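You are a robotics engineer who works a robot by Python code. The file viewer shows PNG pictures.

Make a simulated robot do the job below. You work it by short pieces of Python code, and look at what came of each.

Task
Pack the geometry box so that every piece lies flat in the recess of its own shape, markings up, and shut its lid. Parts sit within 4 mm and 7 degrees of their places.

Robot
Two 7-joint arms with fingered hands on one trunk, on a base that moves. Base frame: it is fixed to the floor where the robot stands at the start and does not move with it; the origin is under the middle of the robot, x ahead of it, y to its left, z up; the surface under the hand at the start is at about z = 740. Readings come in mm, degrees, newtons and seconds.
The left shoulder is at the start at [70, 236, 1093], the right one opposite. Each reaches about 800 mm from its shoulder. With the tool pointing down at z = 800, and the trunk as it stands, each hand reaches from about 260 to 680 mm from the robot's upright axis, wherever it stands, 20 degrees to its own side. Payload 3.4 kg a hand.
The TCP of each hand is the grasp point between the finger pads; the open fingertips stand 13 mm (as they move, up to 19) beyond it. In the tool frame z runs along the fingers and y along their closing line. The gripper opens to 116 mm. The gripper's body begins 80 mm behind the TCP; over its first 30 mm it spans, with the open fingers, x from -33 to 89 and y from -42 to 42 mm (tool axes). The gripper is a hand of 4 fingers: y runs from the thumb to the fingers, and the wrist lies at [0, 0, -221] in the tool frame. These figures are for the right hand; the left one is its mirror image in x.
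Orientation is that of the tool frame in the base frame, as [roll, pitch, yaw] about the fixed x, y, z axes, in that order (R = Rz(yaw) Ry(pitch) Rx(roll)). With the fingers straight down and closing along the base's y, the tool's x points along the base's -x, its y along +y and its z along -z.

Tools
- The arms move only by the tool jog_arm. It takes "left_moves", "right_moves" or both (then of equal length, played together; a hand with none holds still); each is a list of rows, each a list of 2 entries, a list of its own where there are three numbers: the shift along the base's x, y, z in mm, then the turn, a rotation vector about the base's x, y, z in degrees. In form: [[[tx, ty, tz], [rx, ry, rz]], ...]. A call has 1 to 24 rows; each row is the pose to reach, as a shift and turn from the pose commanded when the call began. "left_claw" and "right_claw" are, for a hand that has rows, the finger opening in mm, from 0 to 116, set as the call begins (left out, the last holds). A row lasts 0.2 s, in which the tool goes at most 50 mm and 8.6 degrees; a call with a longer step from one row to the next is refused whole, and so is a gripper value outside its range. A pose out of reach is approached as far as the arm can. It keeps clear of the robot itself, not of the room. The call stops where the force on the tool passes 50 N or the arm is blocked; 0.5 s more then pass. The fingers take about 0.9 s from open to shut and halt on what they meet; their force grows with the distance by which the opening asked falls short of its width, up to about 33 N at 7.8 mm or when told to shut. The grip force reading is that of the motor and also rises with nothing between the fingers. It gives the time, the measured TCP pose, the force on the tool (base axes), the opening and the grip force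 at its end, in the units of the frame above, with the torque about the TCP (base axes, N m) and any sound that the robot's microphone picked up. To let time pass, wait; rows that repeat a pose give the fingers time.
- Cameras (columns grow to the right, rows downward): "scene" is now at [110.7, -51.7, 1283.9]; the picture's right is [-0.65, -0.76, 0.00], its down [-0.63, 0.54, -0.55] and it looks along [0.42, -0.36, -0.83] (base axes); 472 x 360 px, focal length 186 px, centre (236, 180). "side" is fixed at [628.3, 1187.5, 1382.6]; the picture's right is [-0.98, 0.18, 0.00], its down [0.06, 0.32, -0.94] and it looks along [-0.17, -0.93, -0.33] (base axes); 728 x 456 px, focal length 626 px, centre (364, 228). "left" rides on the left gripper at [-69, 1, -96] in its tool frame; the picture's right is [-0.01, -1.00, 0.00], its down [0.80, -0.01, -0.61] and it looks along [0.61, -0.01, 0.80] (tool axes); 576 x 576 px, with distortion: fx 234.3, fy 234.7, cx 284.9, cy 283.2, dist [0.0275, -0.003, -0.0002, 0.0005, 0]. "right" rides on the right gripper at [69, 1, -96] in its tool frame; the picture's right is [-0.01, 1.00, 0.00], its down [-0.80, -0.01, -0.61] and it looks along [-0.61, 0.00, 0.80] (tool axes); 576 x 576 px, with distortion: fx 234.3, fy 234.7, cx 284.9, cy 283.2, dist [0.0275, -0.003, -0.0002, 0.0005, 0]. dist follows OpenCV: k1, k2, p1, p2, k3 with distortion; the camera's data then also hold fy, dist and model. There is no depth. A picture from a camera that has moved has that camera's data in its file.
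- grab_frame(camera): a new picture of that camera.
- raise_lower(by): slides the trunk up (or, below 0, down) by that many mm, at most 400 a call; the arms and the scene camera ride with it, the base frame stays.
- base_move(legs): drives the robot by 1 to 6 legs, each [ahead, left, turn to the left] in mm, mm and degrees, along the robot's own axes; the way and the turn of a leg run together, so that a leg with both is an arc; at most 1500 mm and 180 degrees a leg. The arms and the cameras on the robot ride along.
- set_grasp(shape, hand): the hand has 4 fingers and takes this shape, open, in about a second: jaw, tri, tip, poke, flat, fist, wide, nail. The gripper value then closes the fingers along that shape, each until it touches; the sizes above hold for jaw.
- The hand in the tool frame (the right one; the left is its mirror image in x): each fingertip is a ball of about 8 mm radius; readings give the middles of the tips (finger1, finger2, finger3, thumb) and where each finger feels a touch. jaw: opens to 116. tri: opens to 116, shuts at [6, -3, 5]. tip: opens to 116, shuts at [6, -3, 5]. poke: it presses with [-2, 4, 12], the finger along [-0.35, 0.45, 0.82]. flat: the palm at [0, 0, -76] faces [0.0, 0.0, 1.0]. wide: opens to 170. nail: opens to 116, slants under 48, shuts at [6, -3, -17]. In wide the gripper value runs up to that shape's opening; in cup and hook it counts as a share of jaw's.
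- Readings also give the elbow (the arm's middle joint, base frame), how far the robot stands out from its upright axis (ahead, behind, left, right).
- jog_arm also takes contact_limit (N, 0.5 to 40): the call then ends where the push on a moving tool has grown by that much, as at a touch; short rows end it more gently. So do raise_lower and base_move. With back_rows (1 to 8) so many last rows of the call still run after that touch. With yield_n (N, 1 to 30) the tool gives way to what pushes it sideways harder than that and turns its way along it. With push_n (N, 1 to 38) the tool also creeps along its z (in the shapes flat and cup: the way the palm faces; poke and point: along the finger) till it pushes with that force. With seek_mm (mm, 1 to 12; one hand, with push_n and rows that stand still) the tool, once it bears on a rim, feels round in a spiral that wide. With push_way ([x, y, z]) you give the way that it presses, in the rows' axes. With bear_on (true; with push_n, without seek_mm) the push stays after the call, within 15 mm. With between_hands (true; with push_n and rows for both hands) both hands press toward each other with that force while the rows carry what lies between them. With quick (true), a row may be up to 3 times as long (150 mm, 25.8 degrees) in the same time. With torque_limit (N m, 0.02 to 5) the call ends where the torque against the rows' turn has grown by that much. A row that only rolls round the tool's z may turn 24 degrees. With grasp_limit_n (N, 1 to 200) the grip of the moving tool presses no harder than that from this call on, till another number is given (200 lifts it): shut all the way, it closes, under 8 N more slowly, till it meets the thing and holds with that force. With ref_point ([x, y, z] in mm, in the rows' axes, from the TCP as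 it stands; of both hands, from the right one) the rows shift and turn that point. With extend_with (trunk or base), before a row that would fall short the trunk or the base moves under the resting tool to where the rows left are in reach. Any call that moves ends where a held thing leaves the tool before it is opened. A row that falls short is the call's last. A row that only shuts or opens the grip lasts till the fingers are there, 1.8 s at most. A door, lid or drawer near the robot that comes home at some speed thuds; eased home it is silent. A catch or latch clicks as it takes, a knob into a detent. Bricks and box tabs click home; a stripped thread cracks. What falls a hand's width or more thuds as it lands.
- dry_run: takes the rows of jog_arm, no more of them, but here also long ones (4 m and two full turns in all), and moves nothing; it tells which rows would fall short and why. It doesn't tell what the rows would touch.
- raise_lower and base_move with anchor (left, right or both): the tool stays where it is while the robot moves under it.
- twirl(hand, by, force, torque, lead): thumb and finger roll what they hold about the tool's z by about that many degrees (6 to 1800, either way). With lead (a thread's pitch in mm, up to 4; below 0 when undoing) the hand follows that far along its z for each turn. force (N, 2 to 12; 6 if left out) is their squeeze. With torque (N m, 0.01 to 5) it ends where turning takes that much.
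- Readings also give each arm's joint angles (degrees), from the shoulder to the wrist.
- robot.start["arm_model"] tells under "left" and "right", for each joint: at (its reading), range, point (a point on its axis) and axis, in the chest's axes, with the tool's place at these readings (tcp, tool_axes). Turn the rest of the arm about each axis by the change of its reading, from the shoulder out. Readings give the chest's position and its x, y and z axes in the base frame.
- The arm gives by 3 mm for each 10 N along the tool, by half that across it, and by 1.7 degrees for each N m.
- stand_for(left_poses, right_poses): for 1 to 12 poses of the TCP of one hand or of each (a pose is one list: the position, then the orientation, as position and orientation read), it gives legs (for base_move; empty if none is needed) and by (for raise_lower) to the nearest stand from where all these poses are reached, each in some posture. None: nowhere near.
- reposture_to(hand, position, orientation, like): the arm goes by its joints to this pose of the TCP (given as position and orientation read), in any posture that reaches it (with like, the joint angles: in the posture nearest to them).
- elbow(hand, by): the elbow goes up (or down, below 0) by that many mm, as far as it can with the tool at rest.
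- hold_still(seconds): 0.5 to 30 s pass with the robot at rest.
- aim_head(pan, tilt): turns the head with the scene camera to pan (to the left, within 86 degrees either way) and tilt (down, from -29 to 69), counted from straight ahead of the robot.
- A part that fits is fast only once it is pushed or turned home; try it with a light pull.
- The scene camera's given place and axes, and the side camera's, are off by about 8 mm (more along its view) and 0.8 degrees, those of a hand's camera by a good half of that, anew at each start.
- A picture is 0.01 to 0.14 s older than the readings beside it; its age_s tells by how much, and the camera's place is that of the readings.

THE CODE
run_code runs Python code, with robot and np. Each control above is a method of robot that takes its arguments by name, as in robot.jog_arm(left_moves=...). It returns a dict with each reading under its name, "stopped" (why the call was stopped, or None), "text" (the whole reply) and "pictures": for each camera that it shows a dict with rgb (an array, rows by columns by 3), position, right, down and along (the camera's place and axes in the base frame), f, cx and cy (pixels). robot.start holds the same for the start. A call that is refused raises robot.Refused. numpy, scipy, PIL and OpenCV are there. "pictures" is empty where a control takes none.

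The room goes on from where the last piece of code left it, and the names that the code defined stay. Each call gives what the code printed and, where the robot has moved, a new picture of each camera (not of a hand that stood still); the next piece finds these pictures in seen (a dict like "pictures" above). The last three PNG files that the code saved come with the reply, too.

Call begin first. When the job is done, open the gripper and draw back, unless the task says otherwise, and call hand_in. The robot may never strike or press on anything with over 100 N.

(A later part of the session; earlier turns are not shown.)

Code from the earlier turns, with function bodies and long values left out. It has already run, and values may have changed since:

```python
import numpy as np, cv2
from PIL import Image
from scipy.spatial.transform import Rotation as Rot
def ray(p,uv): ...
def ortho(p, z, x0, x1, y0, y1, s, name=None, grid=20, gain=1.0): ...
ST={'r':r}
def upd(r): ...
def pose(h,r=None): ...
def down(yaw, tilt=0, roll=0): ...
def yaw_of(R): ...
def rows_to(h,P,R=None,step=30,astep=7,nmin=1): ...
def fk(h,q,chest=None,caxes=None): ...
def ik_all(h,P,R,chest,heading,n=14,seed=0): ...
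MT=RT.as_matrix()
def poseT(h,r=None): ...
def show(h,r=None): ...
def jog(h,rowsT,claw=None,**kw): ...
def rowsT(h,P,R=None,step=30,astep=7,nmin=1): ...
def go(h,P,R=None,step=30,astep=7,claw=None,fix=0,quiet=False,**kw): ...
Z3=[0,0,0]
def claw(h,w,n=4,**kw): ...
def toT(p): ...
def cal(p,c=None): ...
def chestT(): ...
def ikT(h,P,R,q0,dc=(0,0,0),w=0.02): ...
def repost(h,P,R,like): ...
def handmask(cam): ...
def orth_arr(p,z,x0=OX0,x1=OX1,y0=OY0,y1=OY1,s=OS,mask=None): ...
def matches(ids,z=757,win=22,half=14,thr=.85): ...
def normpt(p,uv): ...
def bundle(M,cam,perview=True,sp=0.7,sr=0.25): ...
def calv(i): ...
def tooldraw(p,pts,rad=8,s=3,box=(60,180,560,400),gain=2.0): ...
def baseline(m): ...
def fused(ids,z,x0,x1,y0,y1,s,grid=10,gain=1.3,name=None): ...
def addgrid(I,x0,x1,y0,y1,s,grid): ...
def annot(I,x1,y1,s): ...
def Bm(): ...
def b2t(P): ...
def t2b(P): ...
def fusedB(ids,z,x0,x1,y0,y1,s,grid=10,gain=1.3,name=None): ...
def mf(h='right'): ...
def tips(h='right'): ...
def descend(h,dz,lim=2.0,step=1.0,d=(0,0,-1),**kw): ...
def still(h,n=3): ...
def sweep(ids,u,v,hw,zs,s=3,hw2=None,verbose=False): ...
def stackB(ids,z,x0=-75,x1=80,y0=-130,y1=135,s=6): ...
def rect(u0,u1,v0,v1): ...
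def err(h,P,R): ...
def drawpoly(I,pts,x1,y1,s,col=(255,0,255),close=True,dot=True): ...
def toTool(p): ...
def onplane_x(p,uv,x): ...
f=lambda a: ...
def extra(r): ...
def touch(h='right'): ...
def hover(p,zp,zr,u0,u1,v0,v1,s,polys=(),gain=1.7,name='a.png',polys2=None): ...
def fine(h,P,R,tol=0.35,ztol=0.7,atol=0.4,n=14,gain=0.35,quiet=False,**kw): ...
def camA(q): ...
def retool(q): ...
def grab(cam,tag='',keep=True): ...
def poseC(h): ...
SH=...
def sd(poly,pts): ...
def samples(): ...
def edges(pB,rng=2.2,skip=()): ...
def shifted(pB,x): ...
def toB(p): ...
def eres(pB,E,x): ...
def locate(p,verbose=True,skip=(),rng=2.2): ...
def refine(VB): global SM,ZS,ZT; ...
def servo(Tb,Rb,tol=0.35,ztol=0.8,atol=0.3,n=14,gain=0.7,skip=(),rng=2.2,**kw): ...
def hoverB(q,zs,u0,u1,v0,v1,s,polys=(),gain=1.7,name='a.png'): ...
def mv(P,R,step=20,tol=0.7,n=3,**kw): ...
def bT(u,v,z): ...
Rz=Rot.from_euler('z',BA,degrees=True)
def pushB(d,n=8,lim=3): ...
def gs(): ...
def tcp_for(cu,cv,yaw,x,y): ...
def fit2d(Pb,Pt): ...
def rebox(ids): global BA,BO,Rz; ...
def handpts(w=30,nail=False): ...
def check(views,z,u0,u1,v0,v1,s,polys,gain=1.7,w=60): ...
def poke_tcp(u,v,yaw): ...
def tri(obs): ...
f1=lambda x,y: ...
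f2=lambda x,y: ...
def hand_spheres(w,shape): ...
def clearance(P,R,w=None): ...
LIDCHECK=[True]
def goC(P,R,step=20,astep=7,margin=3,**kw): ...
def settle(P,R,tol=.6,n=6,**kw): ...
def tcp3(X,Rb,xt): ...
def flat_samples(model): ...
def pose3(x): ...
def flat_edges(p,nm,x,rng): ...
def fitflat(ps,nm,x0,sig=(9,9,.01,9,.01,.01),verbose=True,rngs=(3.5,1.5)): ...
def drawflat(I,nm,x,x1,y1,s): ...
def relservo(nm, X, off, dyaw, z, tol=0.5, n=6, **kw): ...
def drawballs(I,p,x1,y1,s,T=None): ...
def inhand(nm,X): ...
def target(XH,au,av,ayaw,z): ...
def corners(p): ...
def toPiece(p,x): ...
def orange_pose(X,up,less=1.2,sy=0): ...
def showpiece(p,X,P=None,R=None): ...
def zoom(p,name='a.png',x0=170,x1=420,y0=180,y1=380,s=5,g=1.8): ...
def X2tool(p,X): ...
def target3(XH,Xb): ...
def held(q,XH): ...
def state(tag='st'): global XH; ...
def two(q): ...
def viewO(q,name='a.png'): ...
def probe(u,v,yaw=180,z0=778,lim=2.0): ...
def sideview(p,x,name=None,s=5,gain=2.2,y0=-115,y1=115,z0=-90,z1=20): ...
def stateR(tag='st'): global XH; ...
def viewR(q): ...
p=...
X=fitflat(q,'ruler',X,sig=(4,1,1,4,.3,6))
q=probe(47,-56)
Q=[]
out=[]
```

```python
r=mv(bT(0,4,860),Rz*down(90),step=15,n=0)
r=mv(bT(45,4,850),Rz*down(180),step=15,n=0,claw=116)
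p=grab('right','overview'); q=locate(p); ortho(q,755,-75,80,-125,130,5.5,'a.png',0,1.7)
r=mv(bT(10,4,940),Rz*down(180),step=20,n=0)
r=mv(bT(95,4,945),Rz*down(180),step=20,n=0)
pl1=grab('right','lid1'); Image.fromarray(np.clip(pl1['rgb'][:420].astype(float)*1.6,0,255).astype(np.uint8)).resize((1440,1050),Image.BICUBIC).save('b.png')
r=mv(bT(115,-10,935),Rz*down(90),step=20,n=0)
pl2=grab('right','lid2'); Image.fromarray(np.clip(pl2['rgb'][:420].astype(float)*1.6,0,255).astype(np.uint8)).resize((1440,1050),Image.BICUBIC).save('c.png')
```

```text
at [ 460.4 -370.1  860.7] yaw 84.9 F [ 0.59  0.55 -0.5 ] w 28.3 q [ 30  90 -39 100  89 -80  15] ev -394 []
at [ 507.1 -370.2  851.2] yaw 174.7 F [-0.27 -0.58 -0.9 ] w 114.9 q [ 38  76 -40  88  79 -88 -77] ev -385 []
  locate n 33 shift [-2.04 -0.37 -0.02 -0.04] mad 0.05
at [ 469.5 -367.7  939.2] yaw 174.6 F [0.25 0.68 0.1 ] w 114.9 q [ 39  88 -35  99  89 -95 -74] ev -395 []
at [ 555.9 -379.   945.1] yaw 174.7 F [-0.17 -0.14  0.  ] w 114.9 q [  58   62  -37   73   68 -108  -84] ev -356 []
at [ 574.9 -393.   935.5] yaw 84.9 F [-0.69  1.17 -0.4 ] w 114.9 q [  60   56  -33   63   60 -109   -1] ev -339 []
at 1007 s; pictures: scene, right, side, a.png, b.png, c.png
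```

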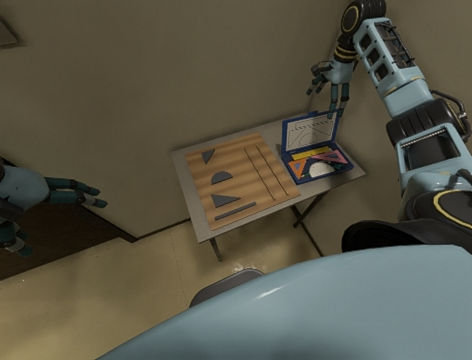

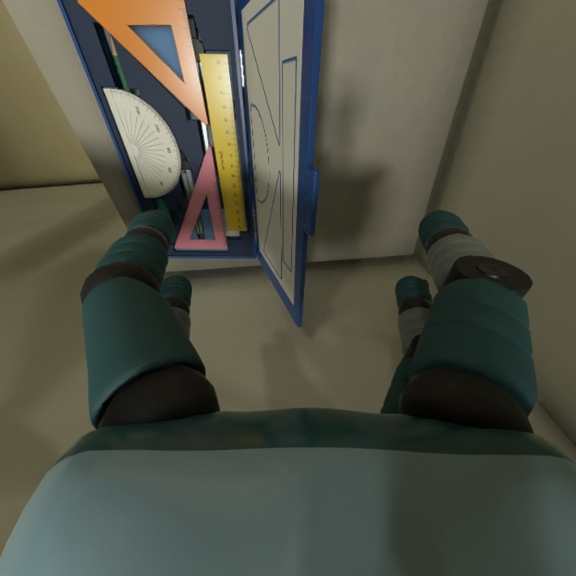

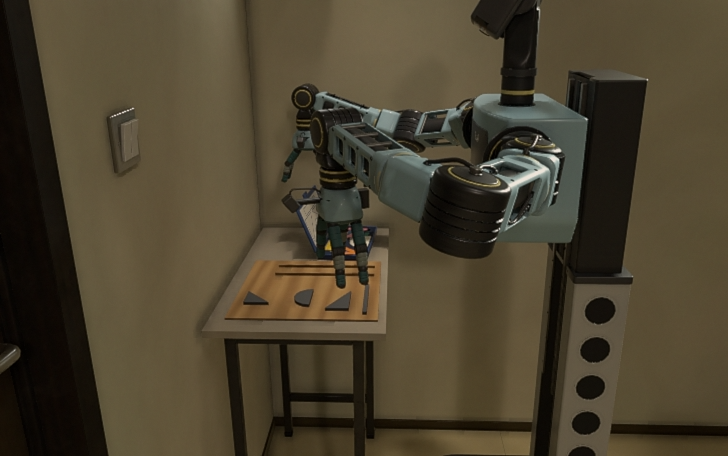

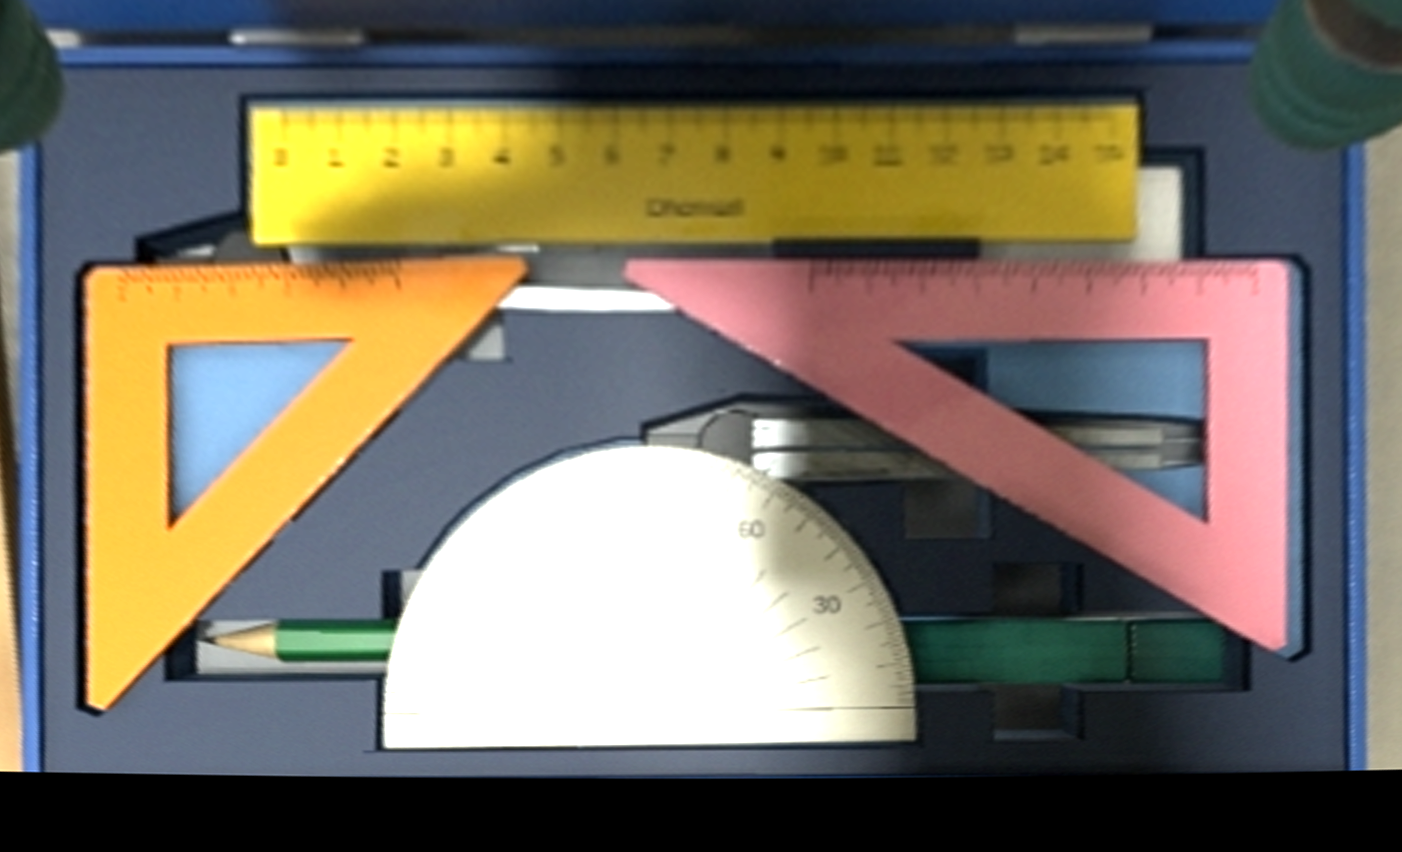

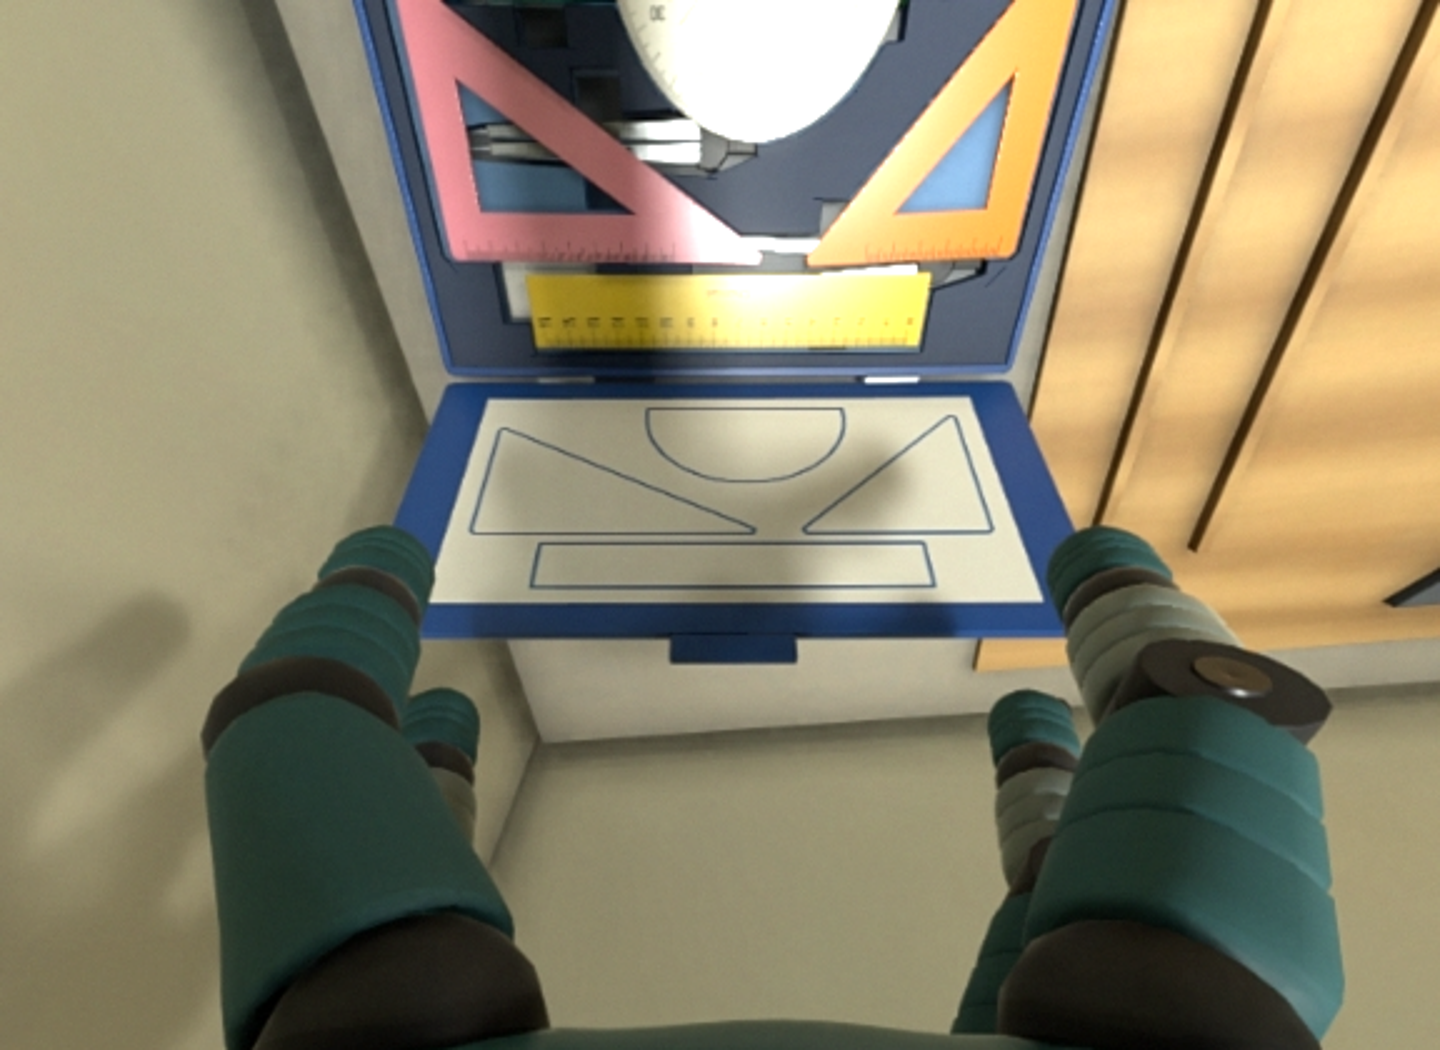

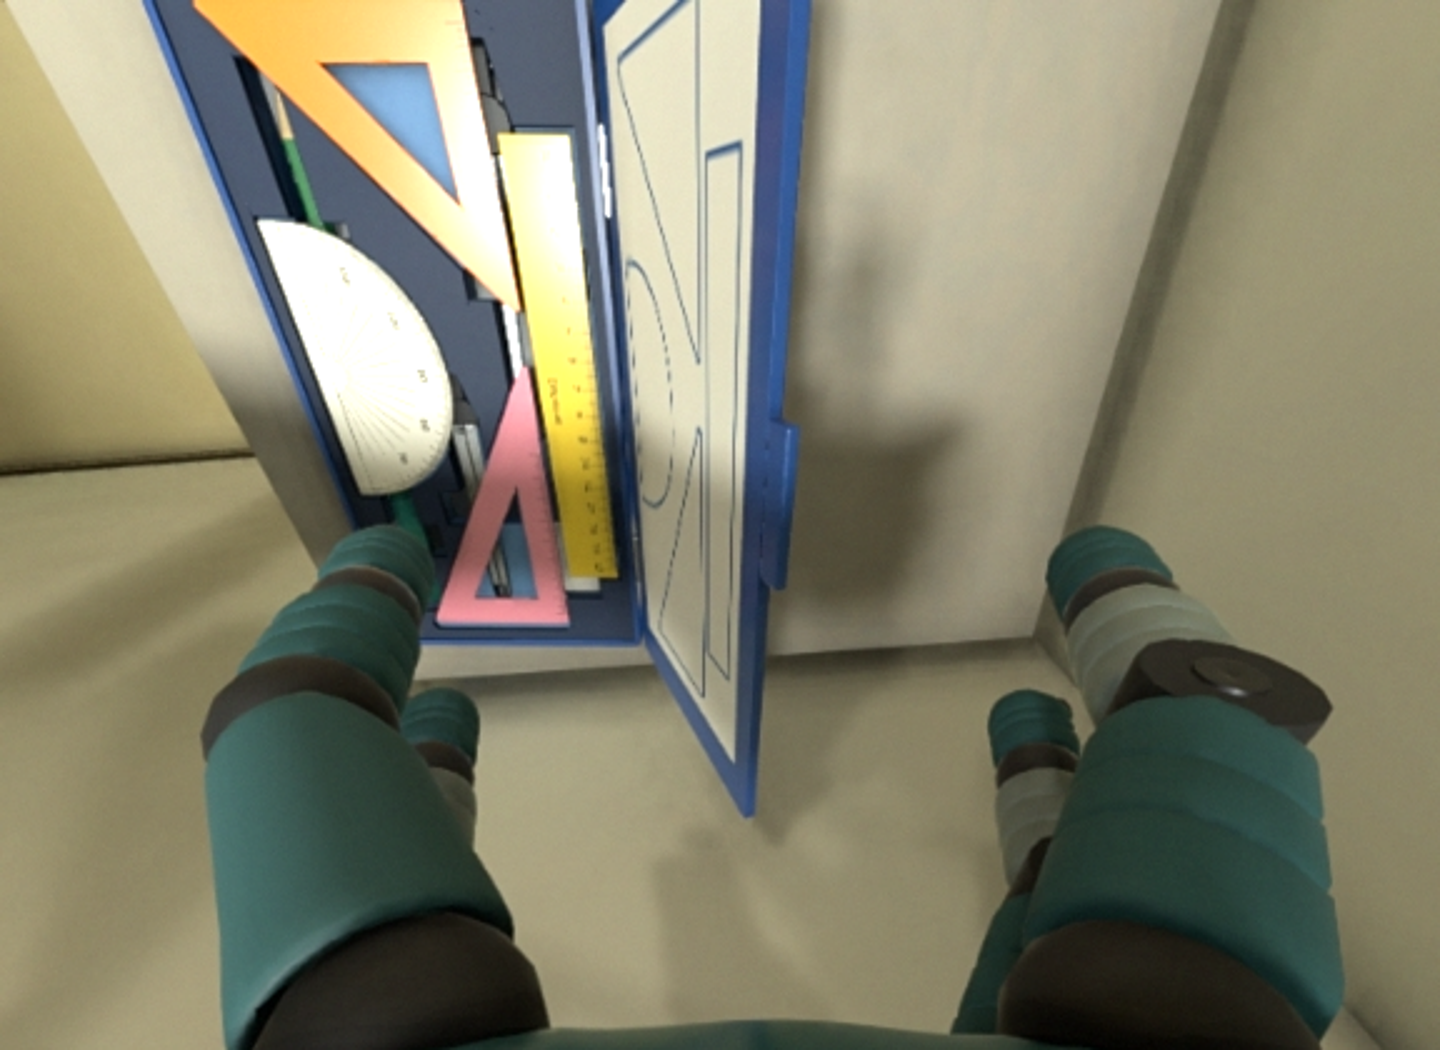

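```python
A,B=toB(pl1),toB(pl2)
def tri2(a,b):
    da=ray(A,[np.array(a)/2.5-.3])[0]; db=ray(B,[np.array(b)/2.5-.3])[0]
    t=np.linalg.lstsq(np.c_[da,-db],B['position']-A['position'],rcond=None)[0]; P1=A['position']+t[0]*da; P2=B['position']+t[1]*db
    P=(P1+P2)/2; d=P-[72,0,759]
    print(P.round(1),'gap %.1f'%np.linalg.norm(P1-P2),'r %.1f ang %.1f'%(np.hypot(d[0],d[2]),np.degrees(np.arctan2(d[2],-d[0]))))
tri2((796,660),(788,426)); tri2((670,660),(777,588)); tri2((796,634),(772,422)); tri2((531,587),(725,678)); tri2((934,586),(741,143)); tri2((540,543),(706,654));tri2((927,541),(708,153)); tri2((647,409),(643,497))
```

```text
[128.   24.1 891.4] gap 2.1 r 143.7 ang 112.9
[128.3 -15.1 891.3] gap 1.5 r 143.8 ang 113.0
[124.5  23.9 882.8] gap 0.1 r 134.5 ang 113.0
[115.6 -61.4 867.2] gap 1.9 r 116.7 ang 111.9
[116.3  71.5 864.6] gap 1.7 r 114.5 ang 112.8
[108.2 -61.8 849.9] gap 0.2 r 97.9 ang 111.7
[108.9  72.3 845.6] gap 0.4 r 94.1 ang 113.1
[ 80.1 -29.3 776.3] gap 1.8 r 19.1 ang 115.1
at 1007 s; pictures: none, as the robot has not moved
```

```python
HG=np.array([72,4.4,759.])
def lidpose(th,sc=None,nc=1.5,a=None):
    t=np.radians(th); S=np.array([-np.cos(t),0,np.sin(t)]); N=np.array([np.sin(t),0,np.cos(t)])
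    if sc is None: sc=np.interp(th,[8,40,113],[128,124,118])
    if a is None: a=np.interp(th,[8,113],[40,0])
    R=Rot.from_euler('y',-a,degrees=True)*down(90)
    return HG+sc*S+nc*N-R.apply([0,0,4.8]),R
def dry(poses):
    p0,R0=poseT('right'); rows=[]
    for Tb,Rb in poses:
        rows.append([list(map(float,MT@(bT(*Tb)-p0))),list(map(float,MT@((Rz*Rb)*R0.inv()).as_rotvec(degrees=True)))])
    print(robot.dry_run(right_moves=rows)['text'][:1200])
dry([lidpose(t) for t in (113,100,90,75,60,45,30,15,8)]+[(lidpose(8)[0]+[-15,0,-12],lidpose(8)[1])])
for t in (113,90,60,30,8): print(t,lidpose(t)[0].round(1))
```

```text
every row is in reach
right fingertips at the last pose, as now bent (base frame): [[349.0, -442.0, 810.0], [336.0, -478.0, 810.0], [241.0, -446.0, 724.0], [253.0, -410.0, 725.0]]
113 [119.5   4.4 871.8]
90 [ 72.8   4.4 883.6]
60 [ 10.5   4.4 870.2]
30 [-38.2   4.4 827. ]
8 [-57.6   4.4 782. ]
at 1007 s; pictures: scene, side
```

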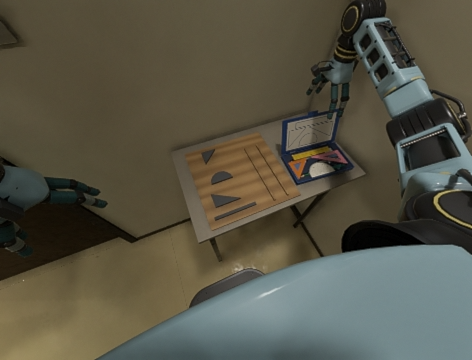

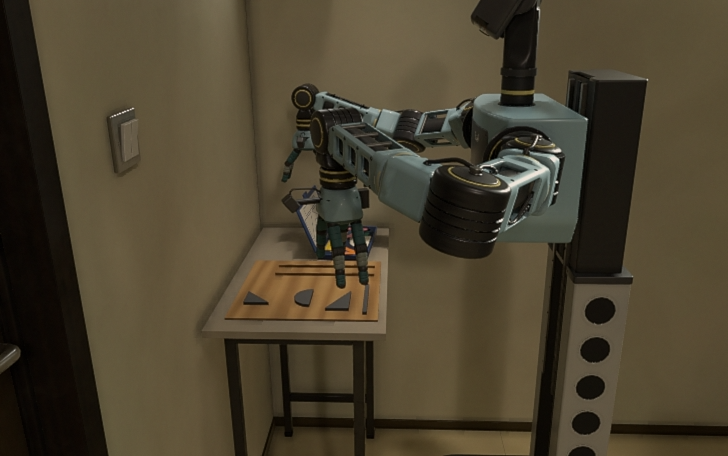

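```python
LIDCHECK[0]=False
Tb,Rb=lidpose(113)
r=mv(bT(*(Tb+[3,0,45])),Rz*Rb,step=15,n=1,claw=60)
r=mv(bT(*Tb),Rz*Rb,step=5,n=2,contact_limit=2.5)
r=claw('right',20,5); print(r['right_gripper_width'],mf(),touch())
p=grab('right','lid3')
def big(p,name='b.png',g=1.6): Image.fromarray(np.clip(p['rgb'][:420].astype(float)*g,0,255).astype(np.uint8)).resize((1152,840),Image.BICUBIC).save(name)
big(p)
```

```text
at [ 582.8 -378.9  916.2] yaw 84.4 F [-0.35 -0.   -0.08] w 59.9 q [  58   55  -33   64   60 -107    2] ev -336 []
at [ 579.3 -379.   869.9] yaw 84.9 F [0.02 0.26 0.17] w 59.9 q [  52   55  -33   64   60 -101    1] ev -333 []
19.2 [ 0.   -0.05 -0.03] []
at 1015 s; pictures: scene, right, side, b.png
```

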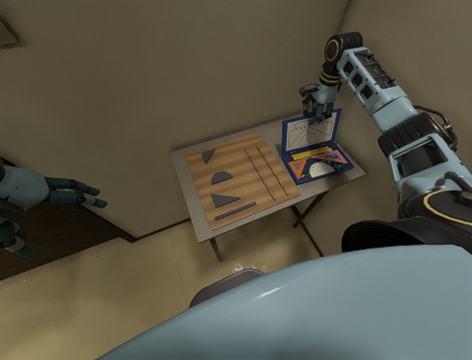

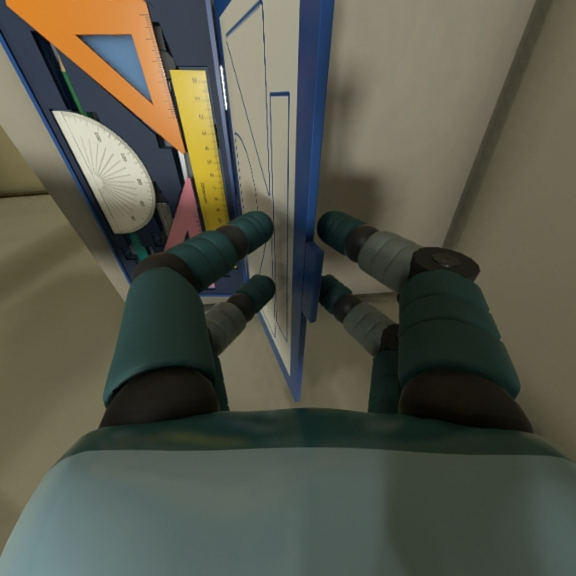

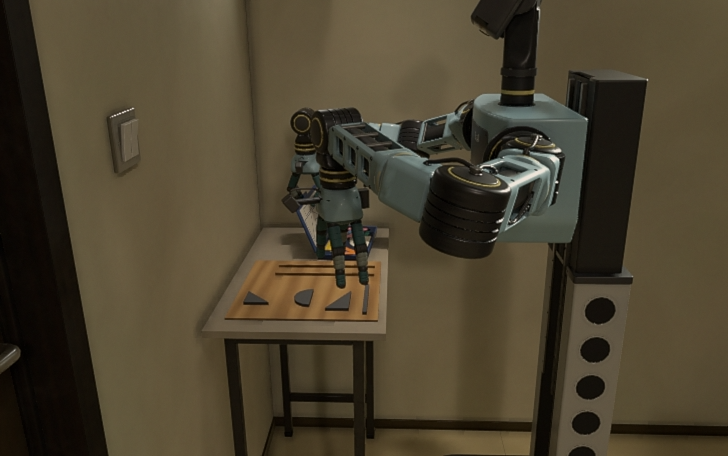

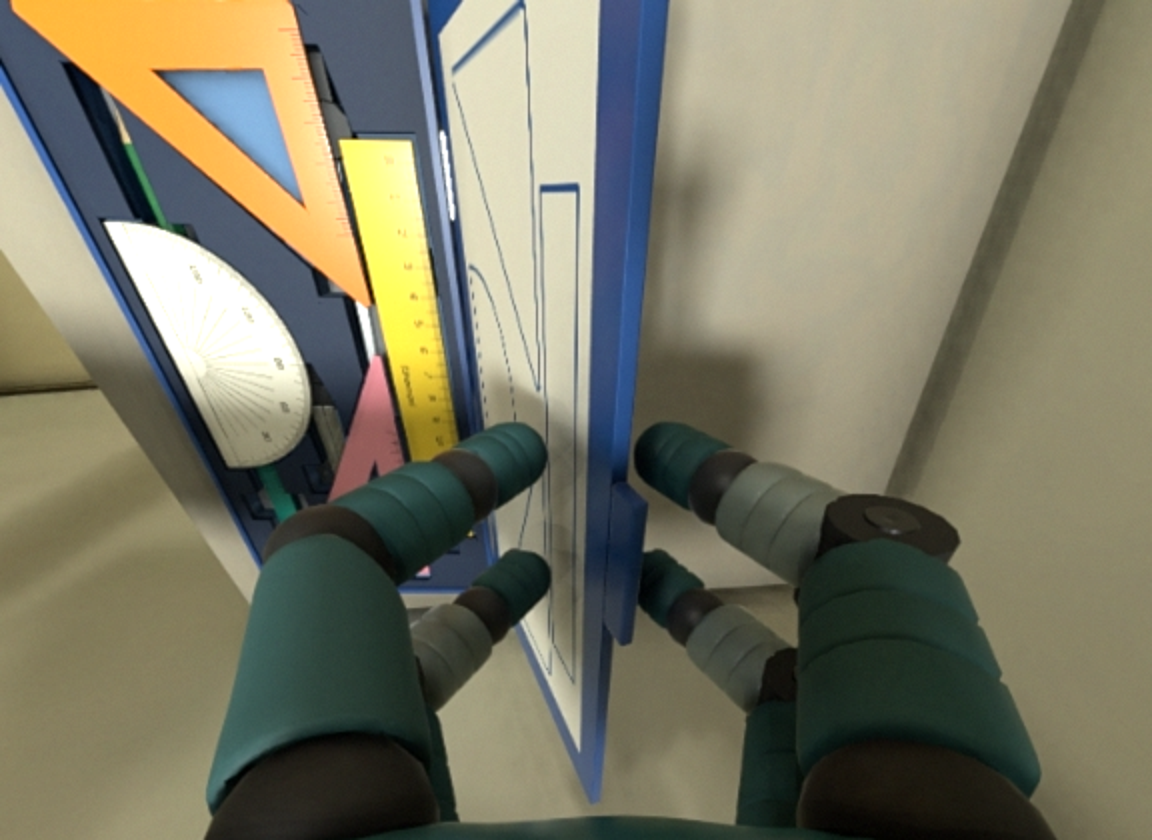

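```python
def arc(t0,t1,n,f=lidpose,**kw):
    T0,R0=f(t0); rows=[]
    for t in np.linspace(t0,t1,n+1)[1:]:
        T,R=f(t); rows.append([Rz.apply(T-T0),Rz.apply((R*R0.inv()).as_rotvec(degrees=True))])
    r=jog('right',rows+[rows[-1]]*2,None,**kw); p=grab('right','lid'); q=toB(p); e=MT.T@np.array(r['right_elbow'])
    print('th',t1,'tcp',q['tcp'].round(1),'want',f(t1)[0].round(1),'F',mf(),touch(),'q',np.round(r['right_joint angles']).astype(int),'ev %.0f'%e[1],r['stopped']); return p,q
def boxview(q,name='a.png'):
    I=ortho(q,755.5,-75,80,-125,130,4.5,None,10,1.7)
    for k in SH: drawpoly(I,SH[k],80,130,4.5)
    I.save(name)
p,q=arc(113,95,14,contact_limit=4); big(p); boxview(q)
```

```text
th 95 tcp [ 84.4   5.6 882.2] want [ 83.3   4.4 882.7] F [-0.16  0.08  0.34] [] q [ 36  69 -27  85  71 -93  10] ev -375 None
at 1019 s; pictures: scene, right, side, b.png, a.png
```

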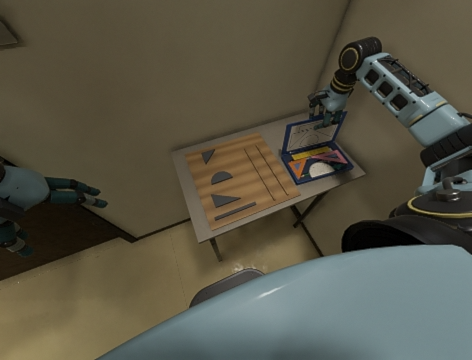

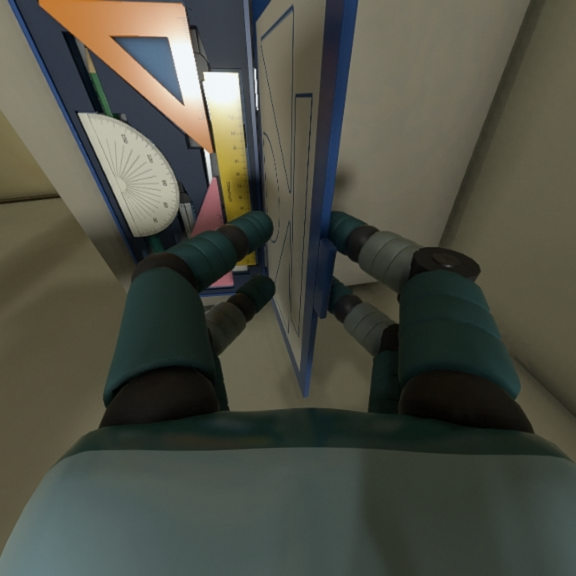

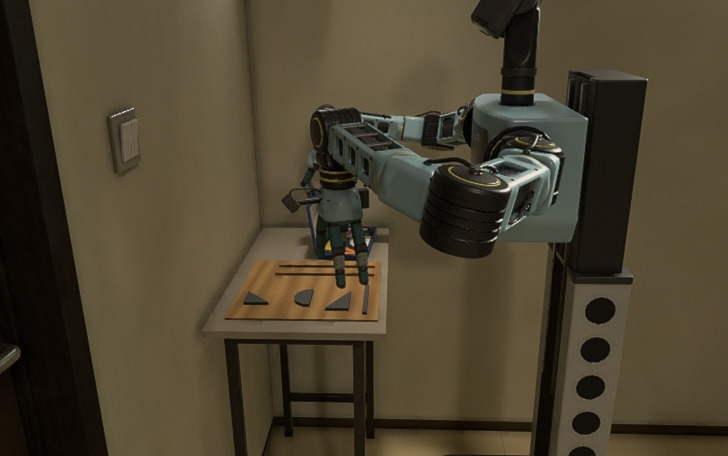

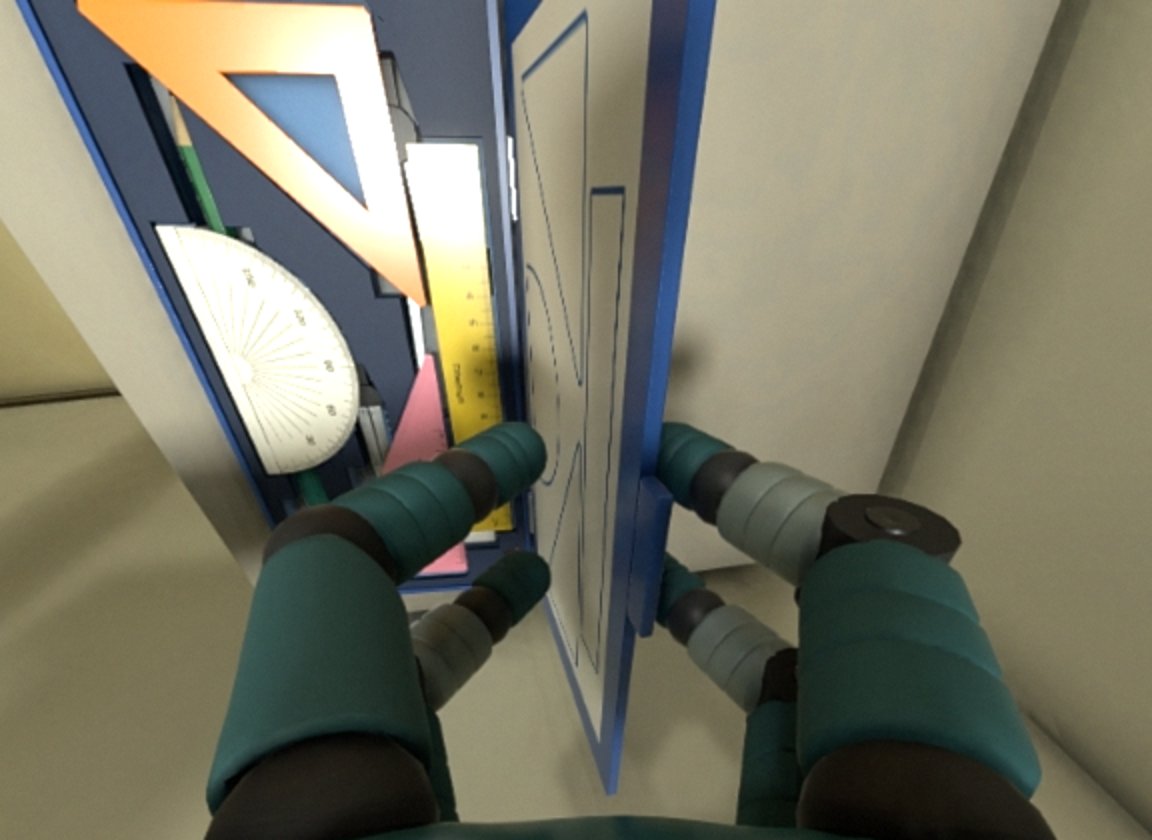

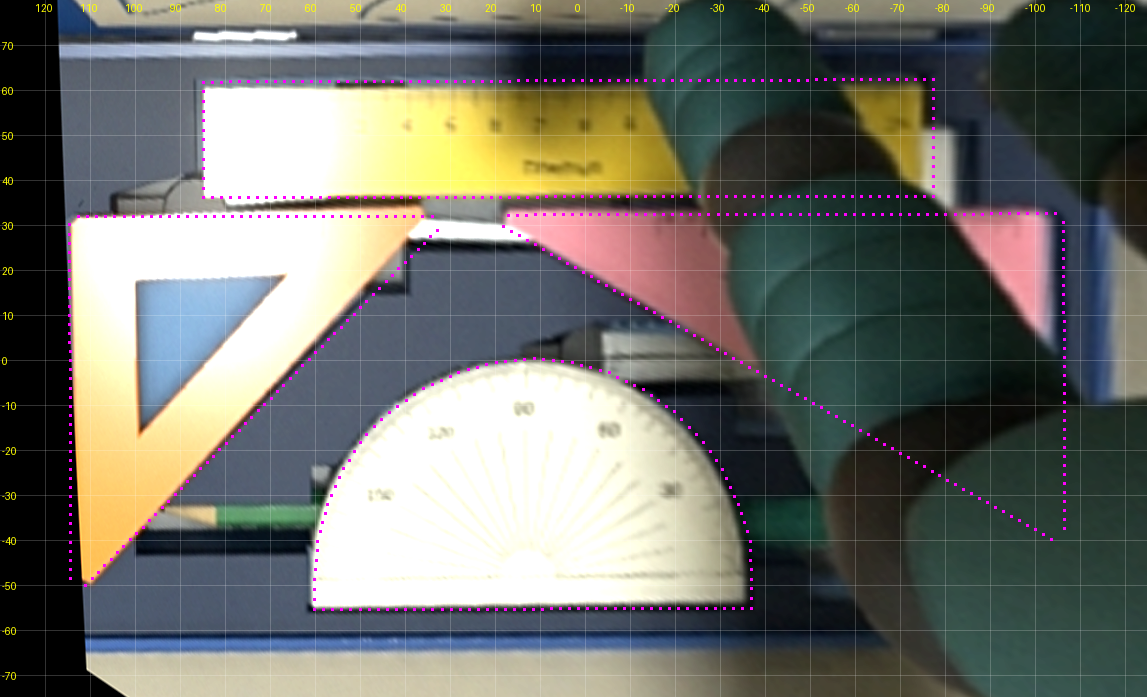

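```python
p,q=arc(95,78,12,contact_limit=4); big(p,'c.png')
p,q=arc(78,58,14,contact_limit=4); big(p); boxview(q)
```

```text
th 78 tcp [ 47.8   3.6 883.2] want [ 47.2   4.4 882.2] F [ 0.45  0.44 -0.34] [] q [ 16  92 -24 101  86 -69  17] ev -396 None
th 58 tcp [  6.    2.6 869.3] want [  6.6   4.4 868.2] F [0.21 0.06 0.21] [] q [ 19 112 -44 115  91 -40  22] ev -382 None
at 1025 s; pictures: scene, right, side, c.png, b.png, a.png
```

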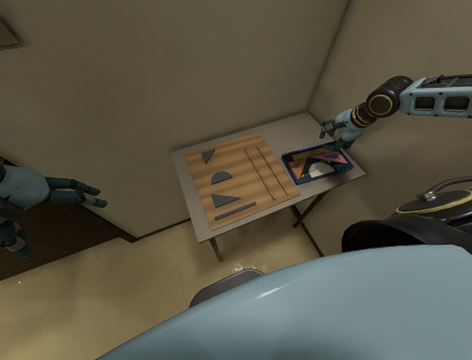

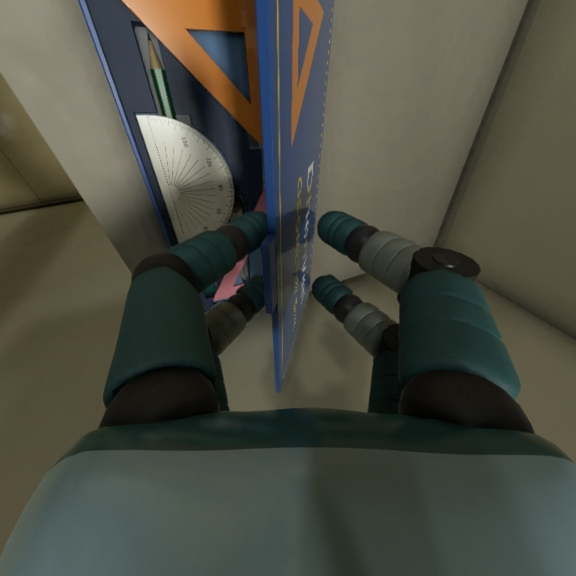

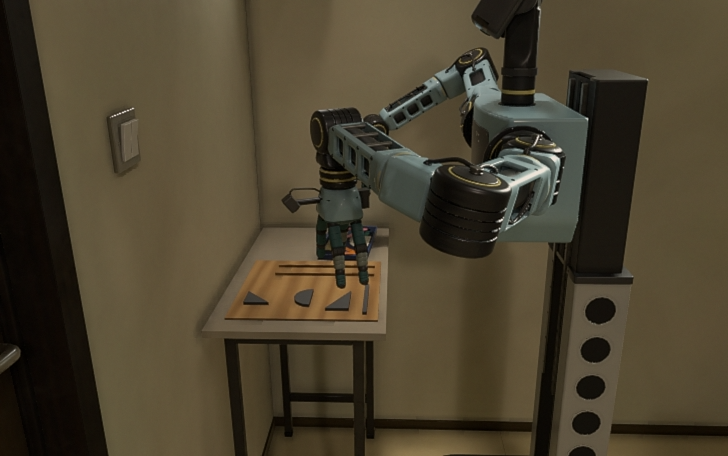

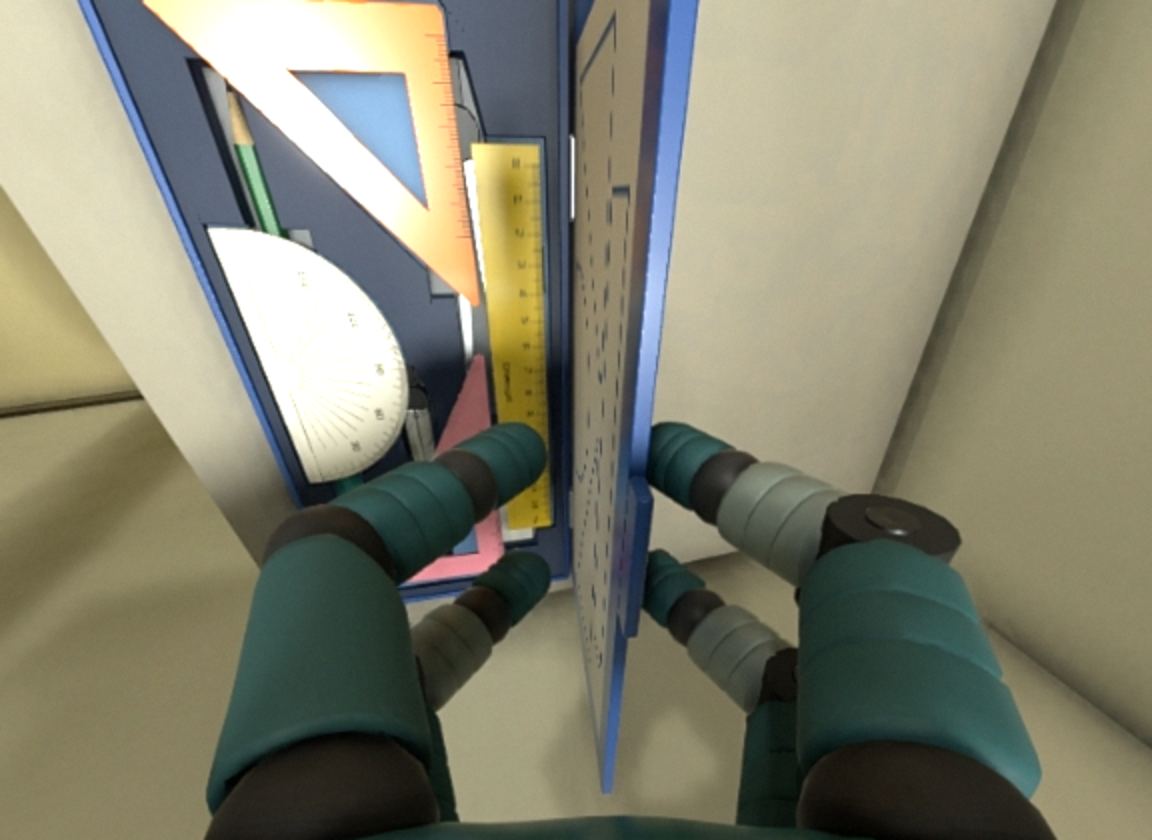

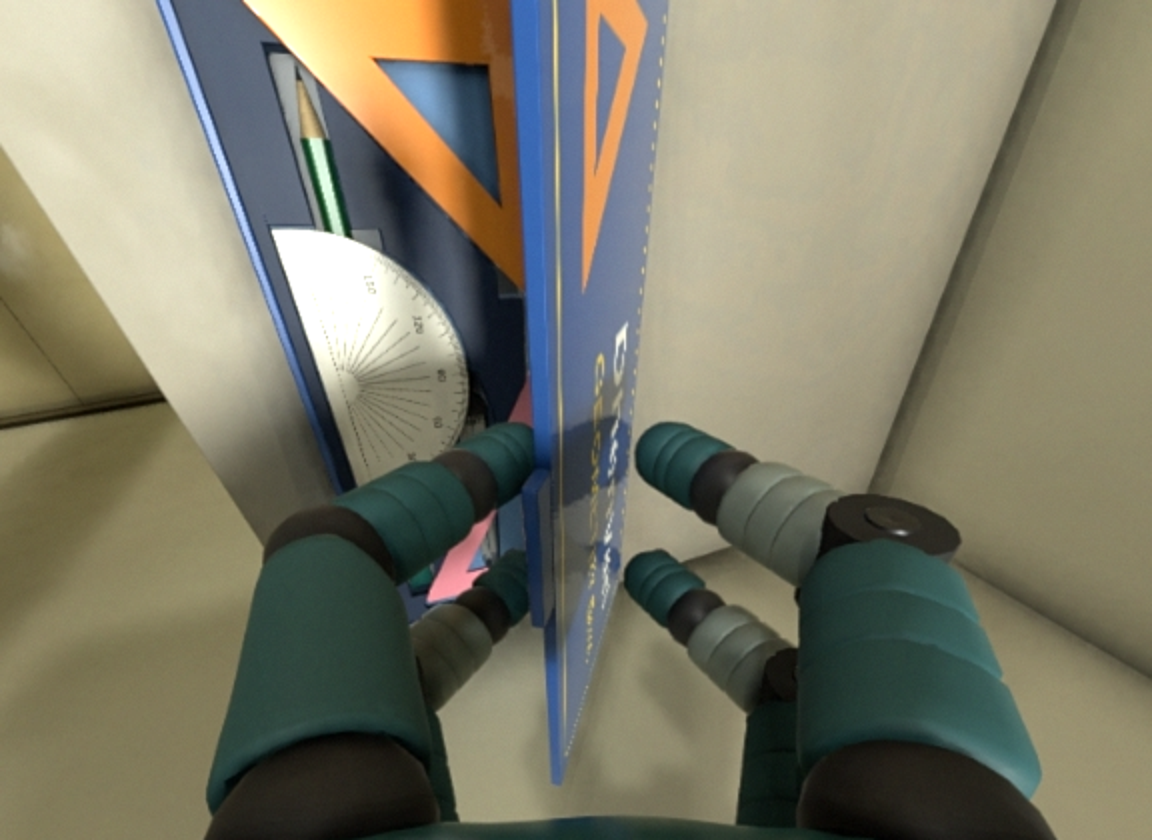

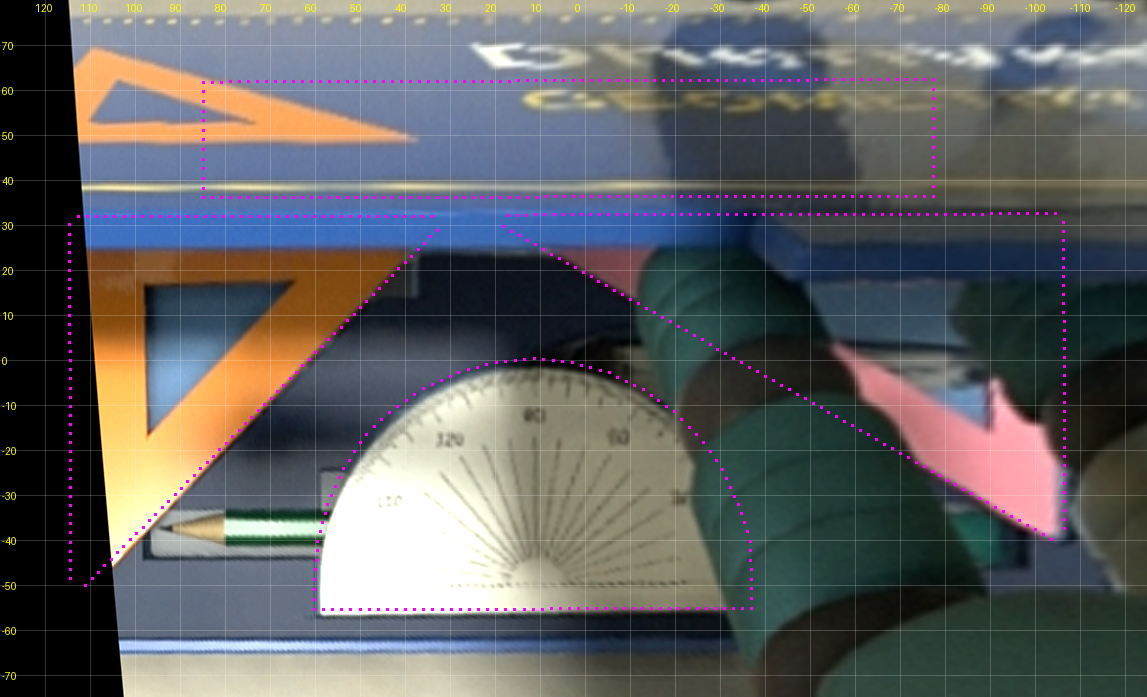

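```python
p,q=arc(58,42,12,contact_limit=4)
if not ST['r']['stopped']: p,q=arc(42,26,12,contact_limit=4)
big(p)
```

```text
th 42 tcp [-20.5   3.  848.4] want [-21.2   4.4 847.3] F [-0.32  0.17 -0.03] [] q [ 18 119 -56 122  79 -22  33] ev -373 None
th 26 tcp [-40.9   4.4 819.9] want [-43.    4.4 819.5] F [-0.09  0.29 -0.01] [] q [ 32 116 -75 126  46 -17  56] ev -379 None
at 1031 s; pictures: scene, right, side, b.png
```

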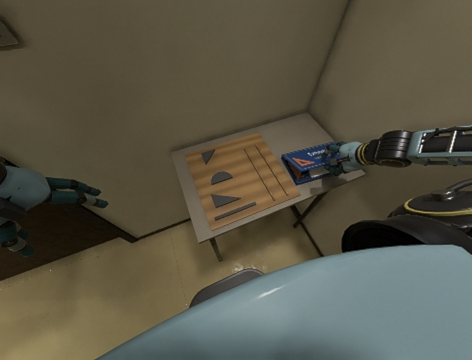

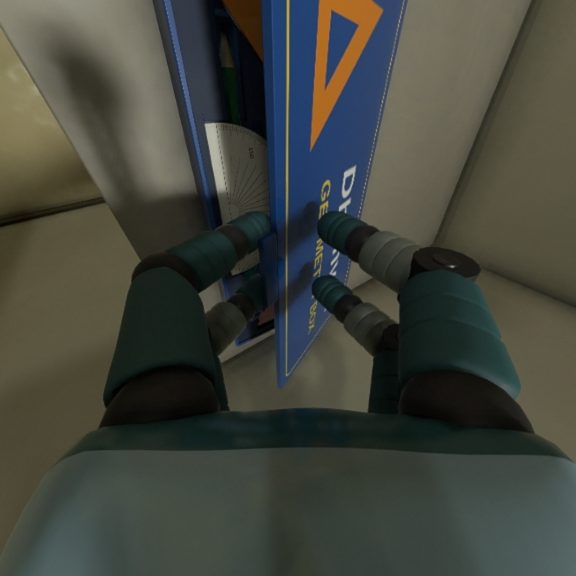

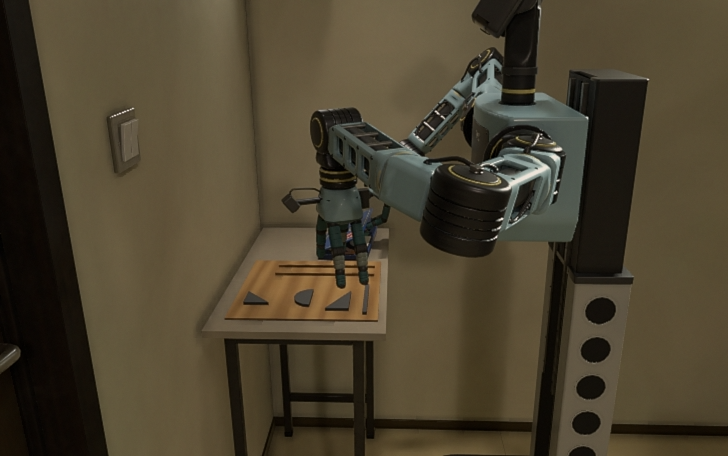

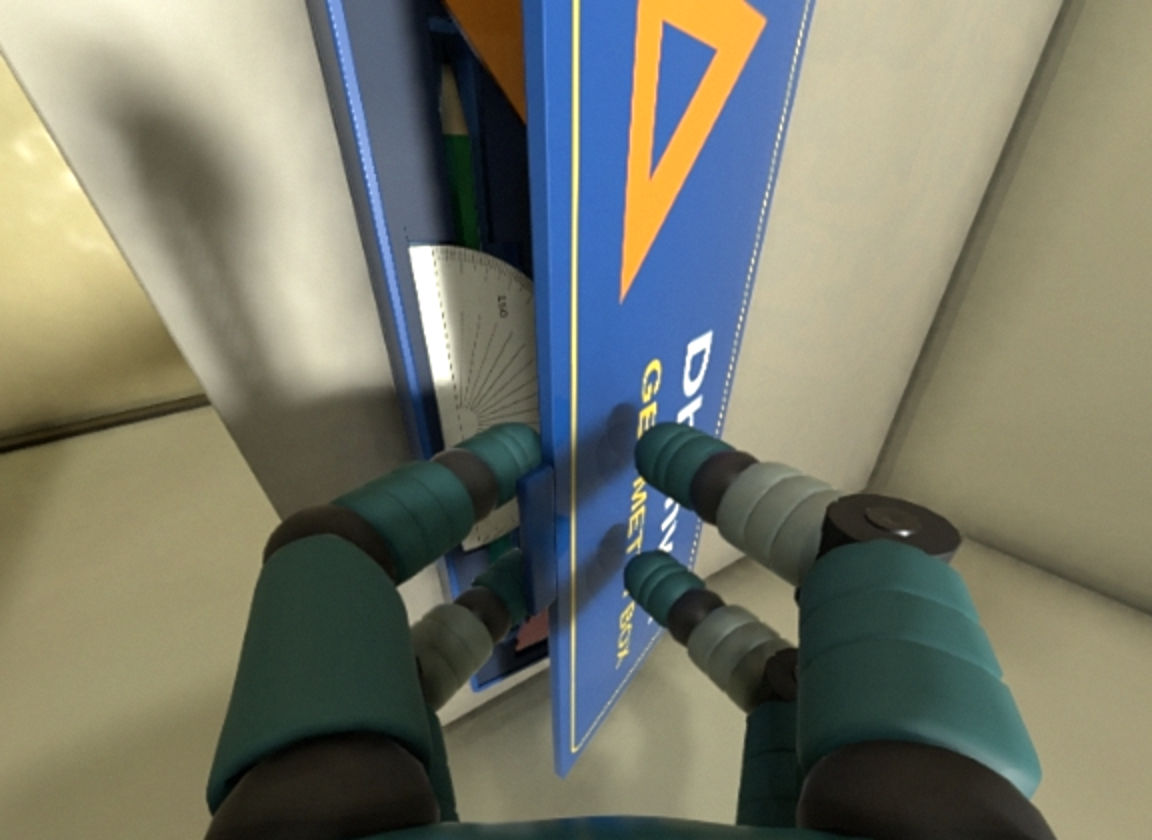

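```python
p,q=arc(26,9,16,contact_limit=4); big(p)
T=tips(); print([(q['tcp']+q['R'].apply(t)).round(1).tolist() for t in T])
```

```text
th 9 tcp [-56.4   4.5 783.9] want [-57.1   4.4 784.2] F [-0.09 -0.17 -0.34] [] q [  59  113 -108  124   12  -17   76] ev -384 None
[[-39.5, 23.3, 791.1], [-39.6, -14.9, 791.6], [-66.7, -14.0, 768.8], [-67.0, 22.9, 768.5]]
at 1035 s; pictures: scene, right, side, b.png
```

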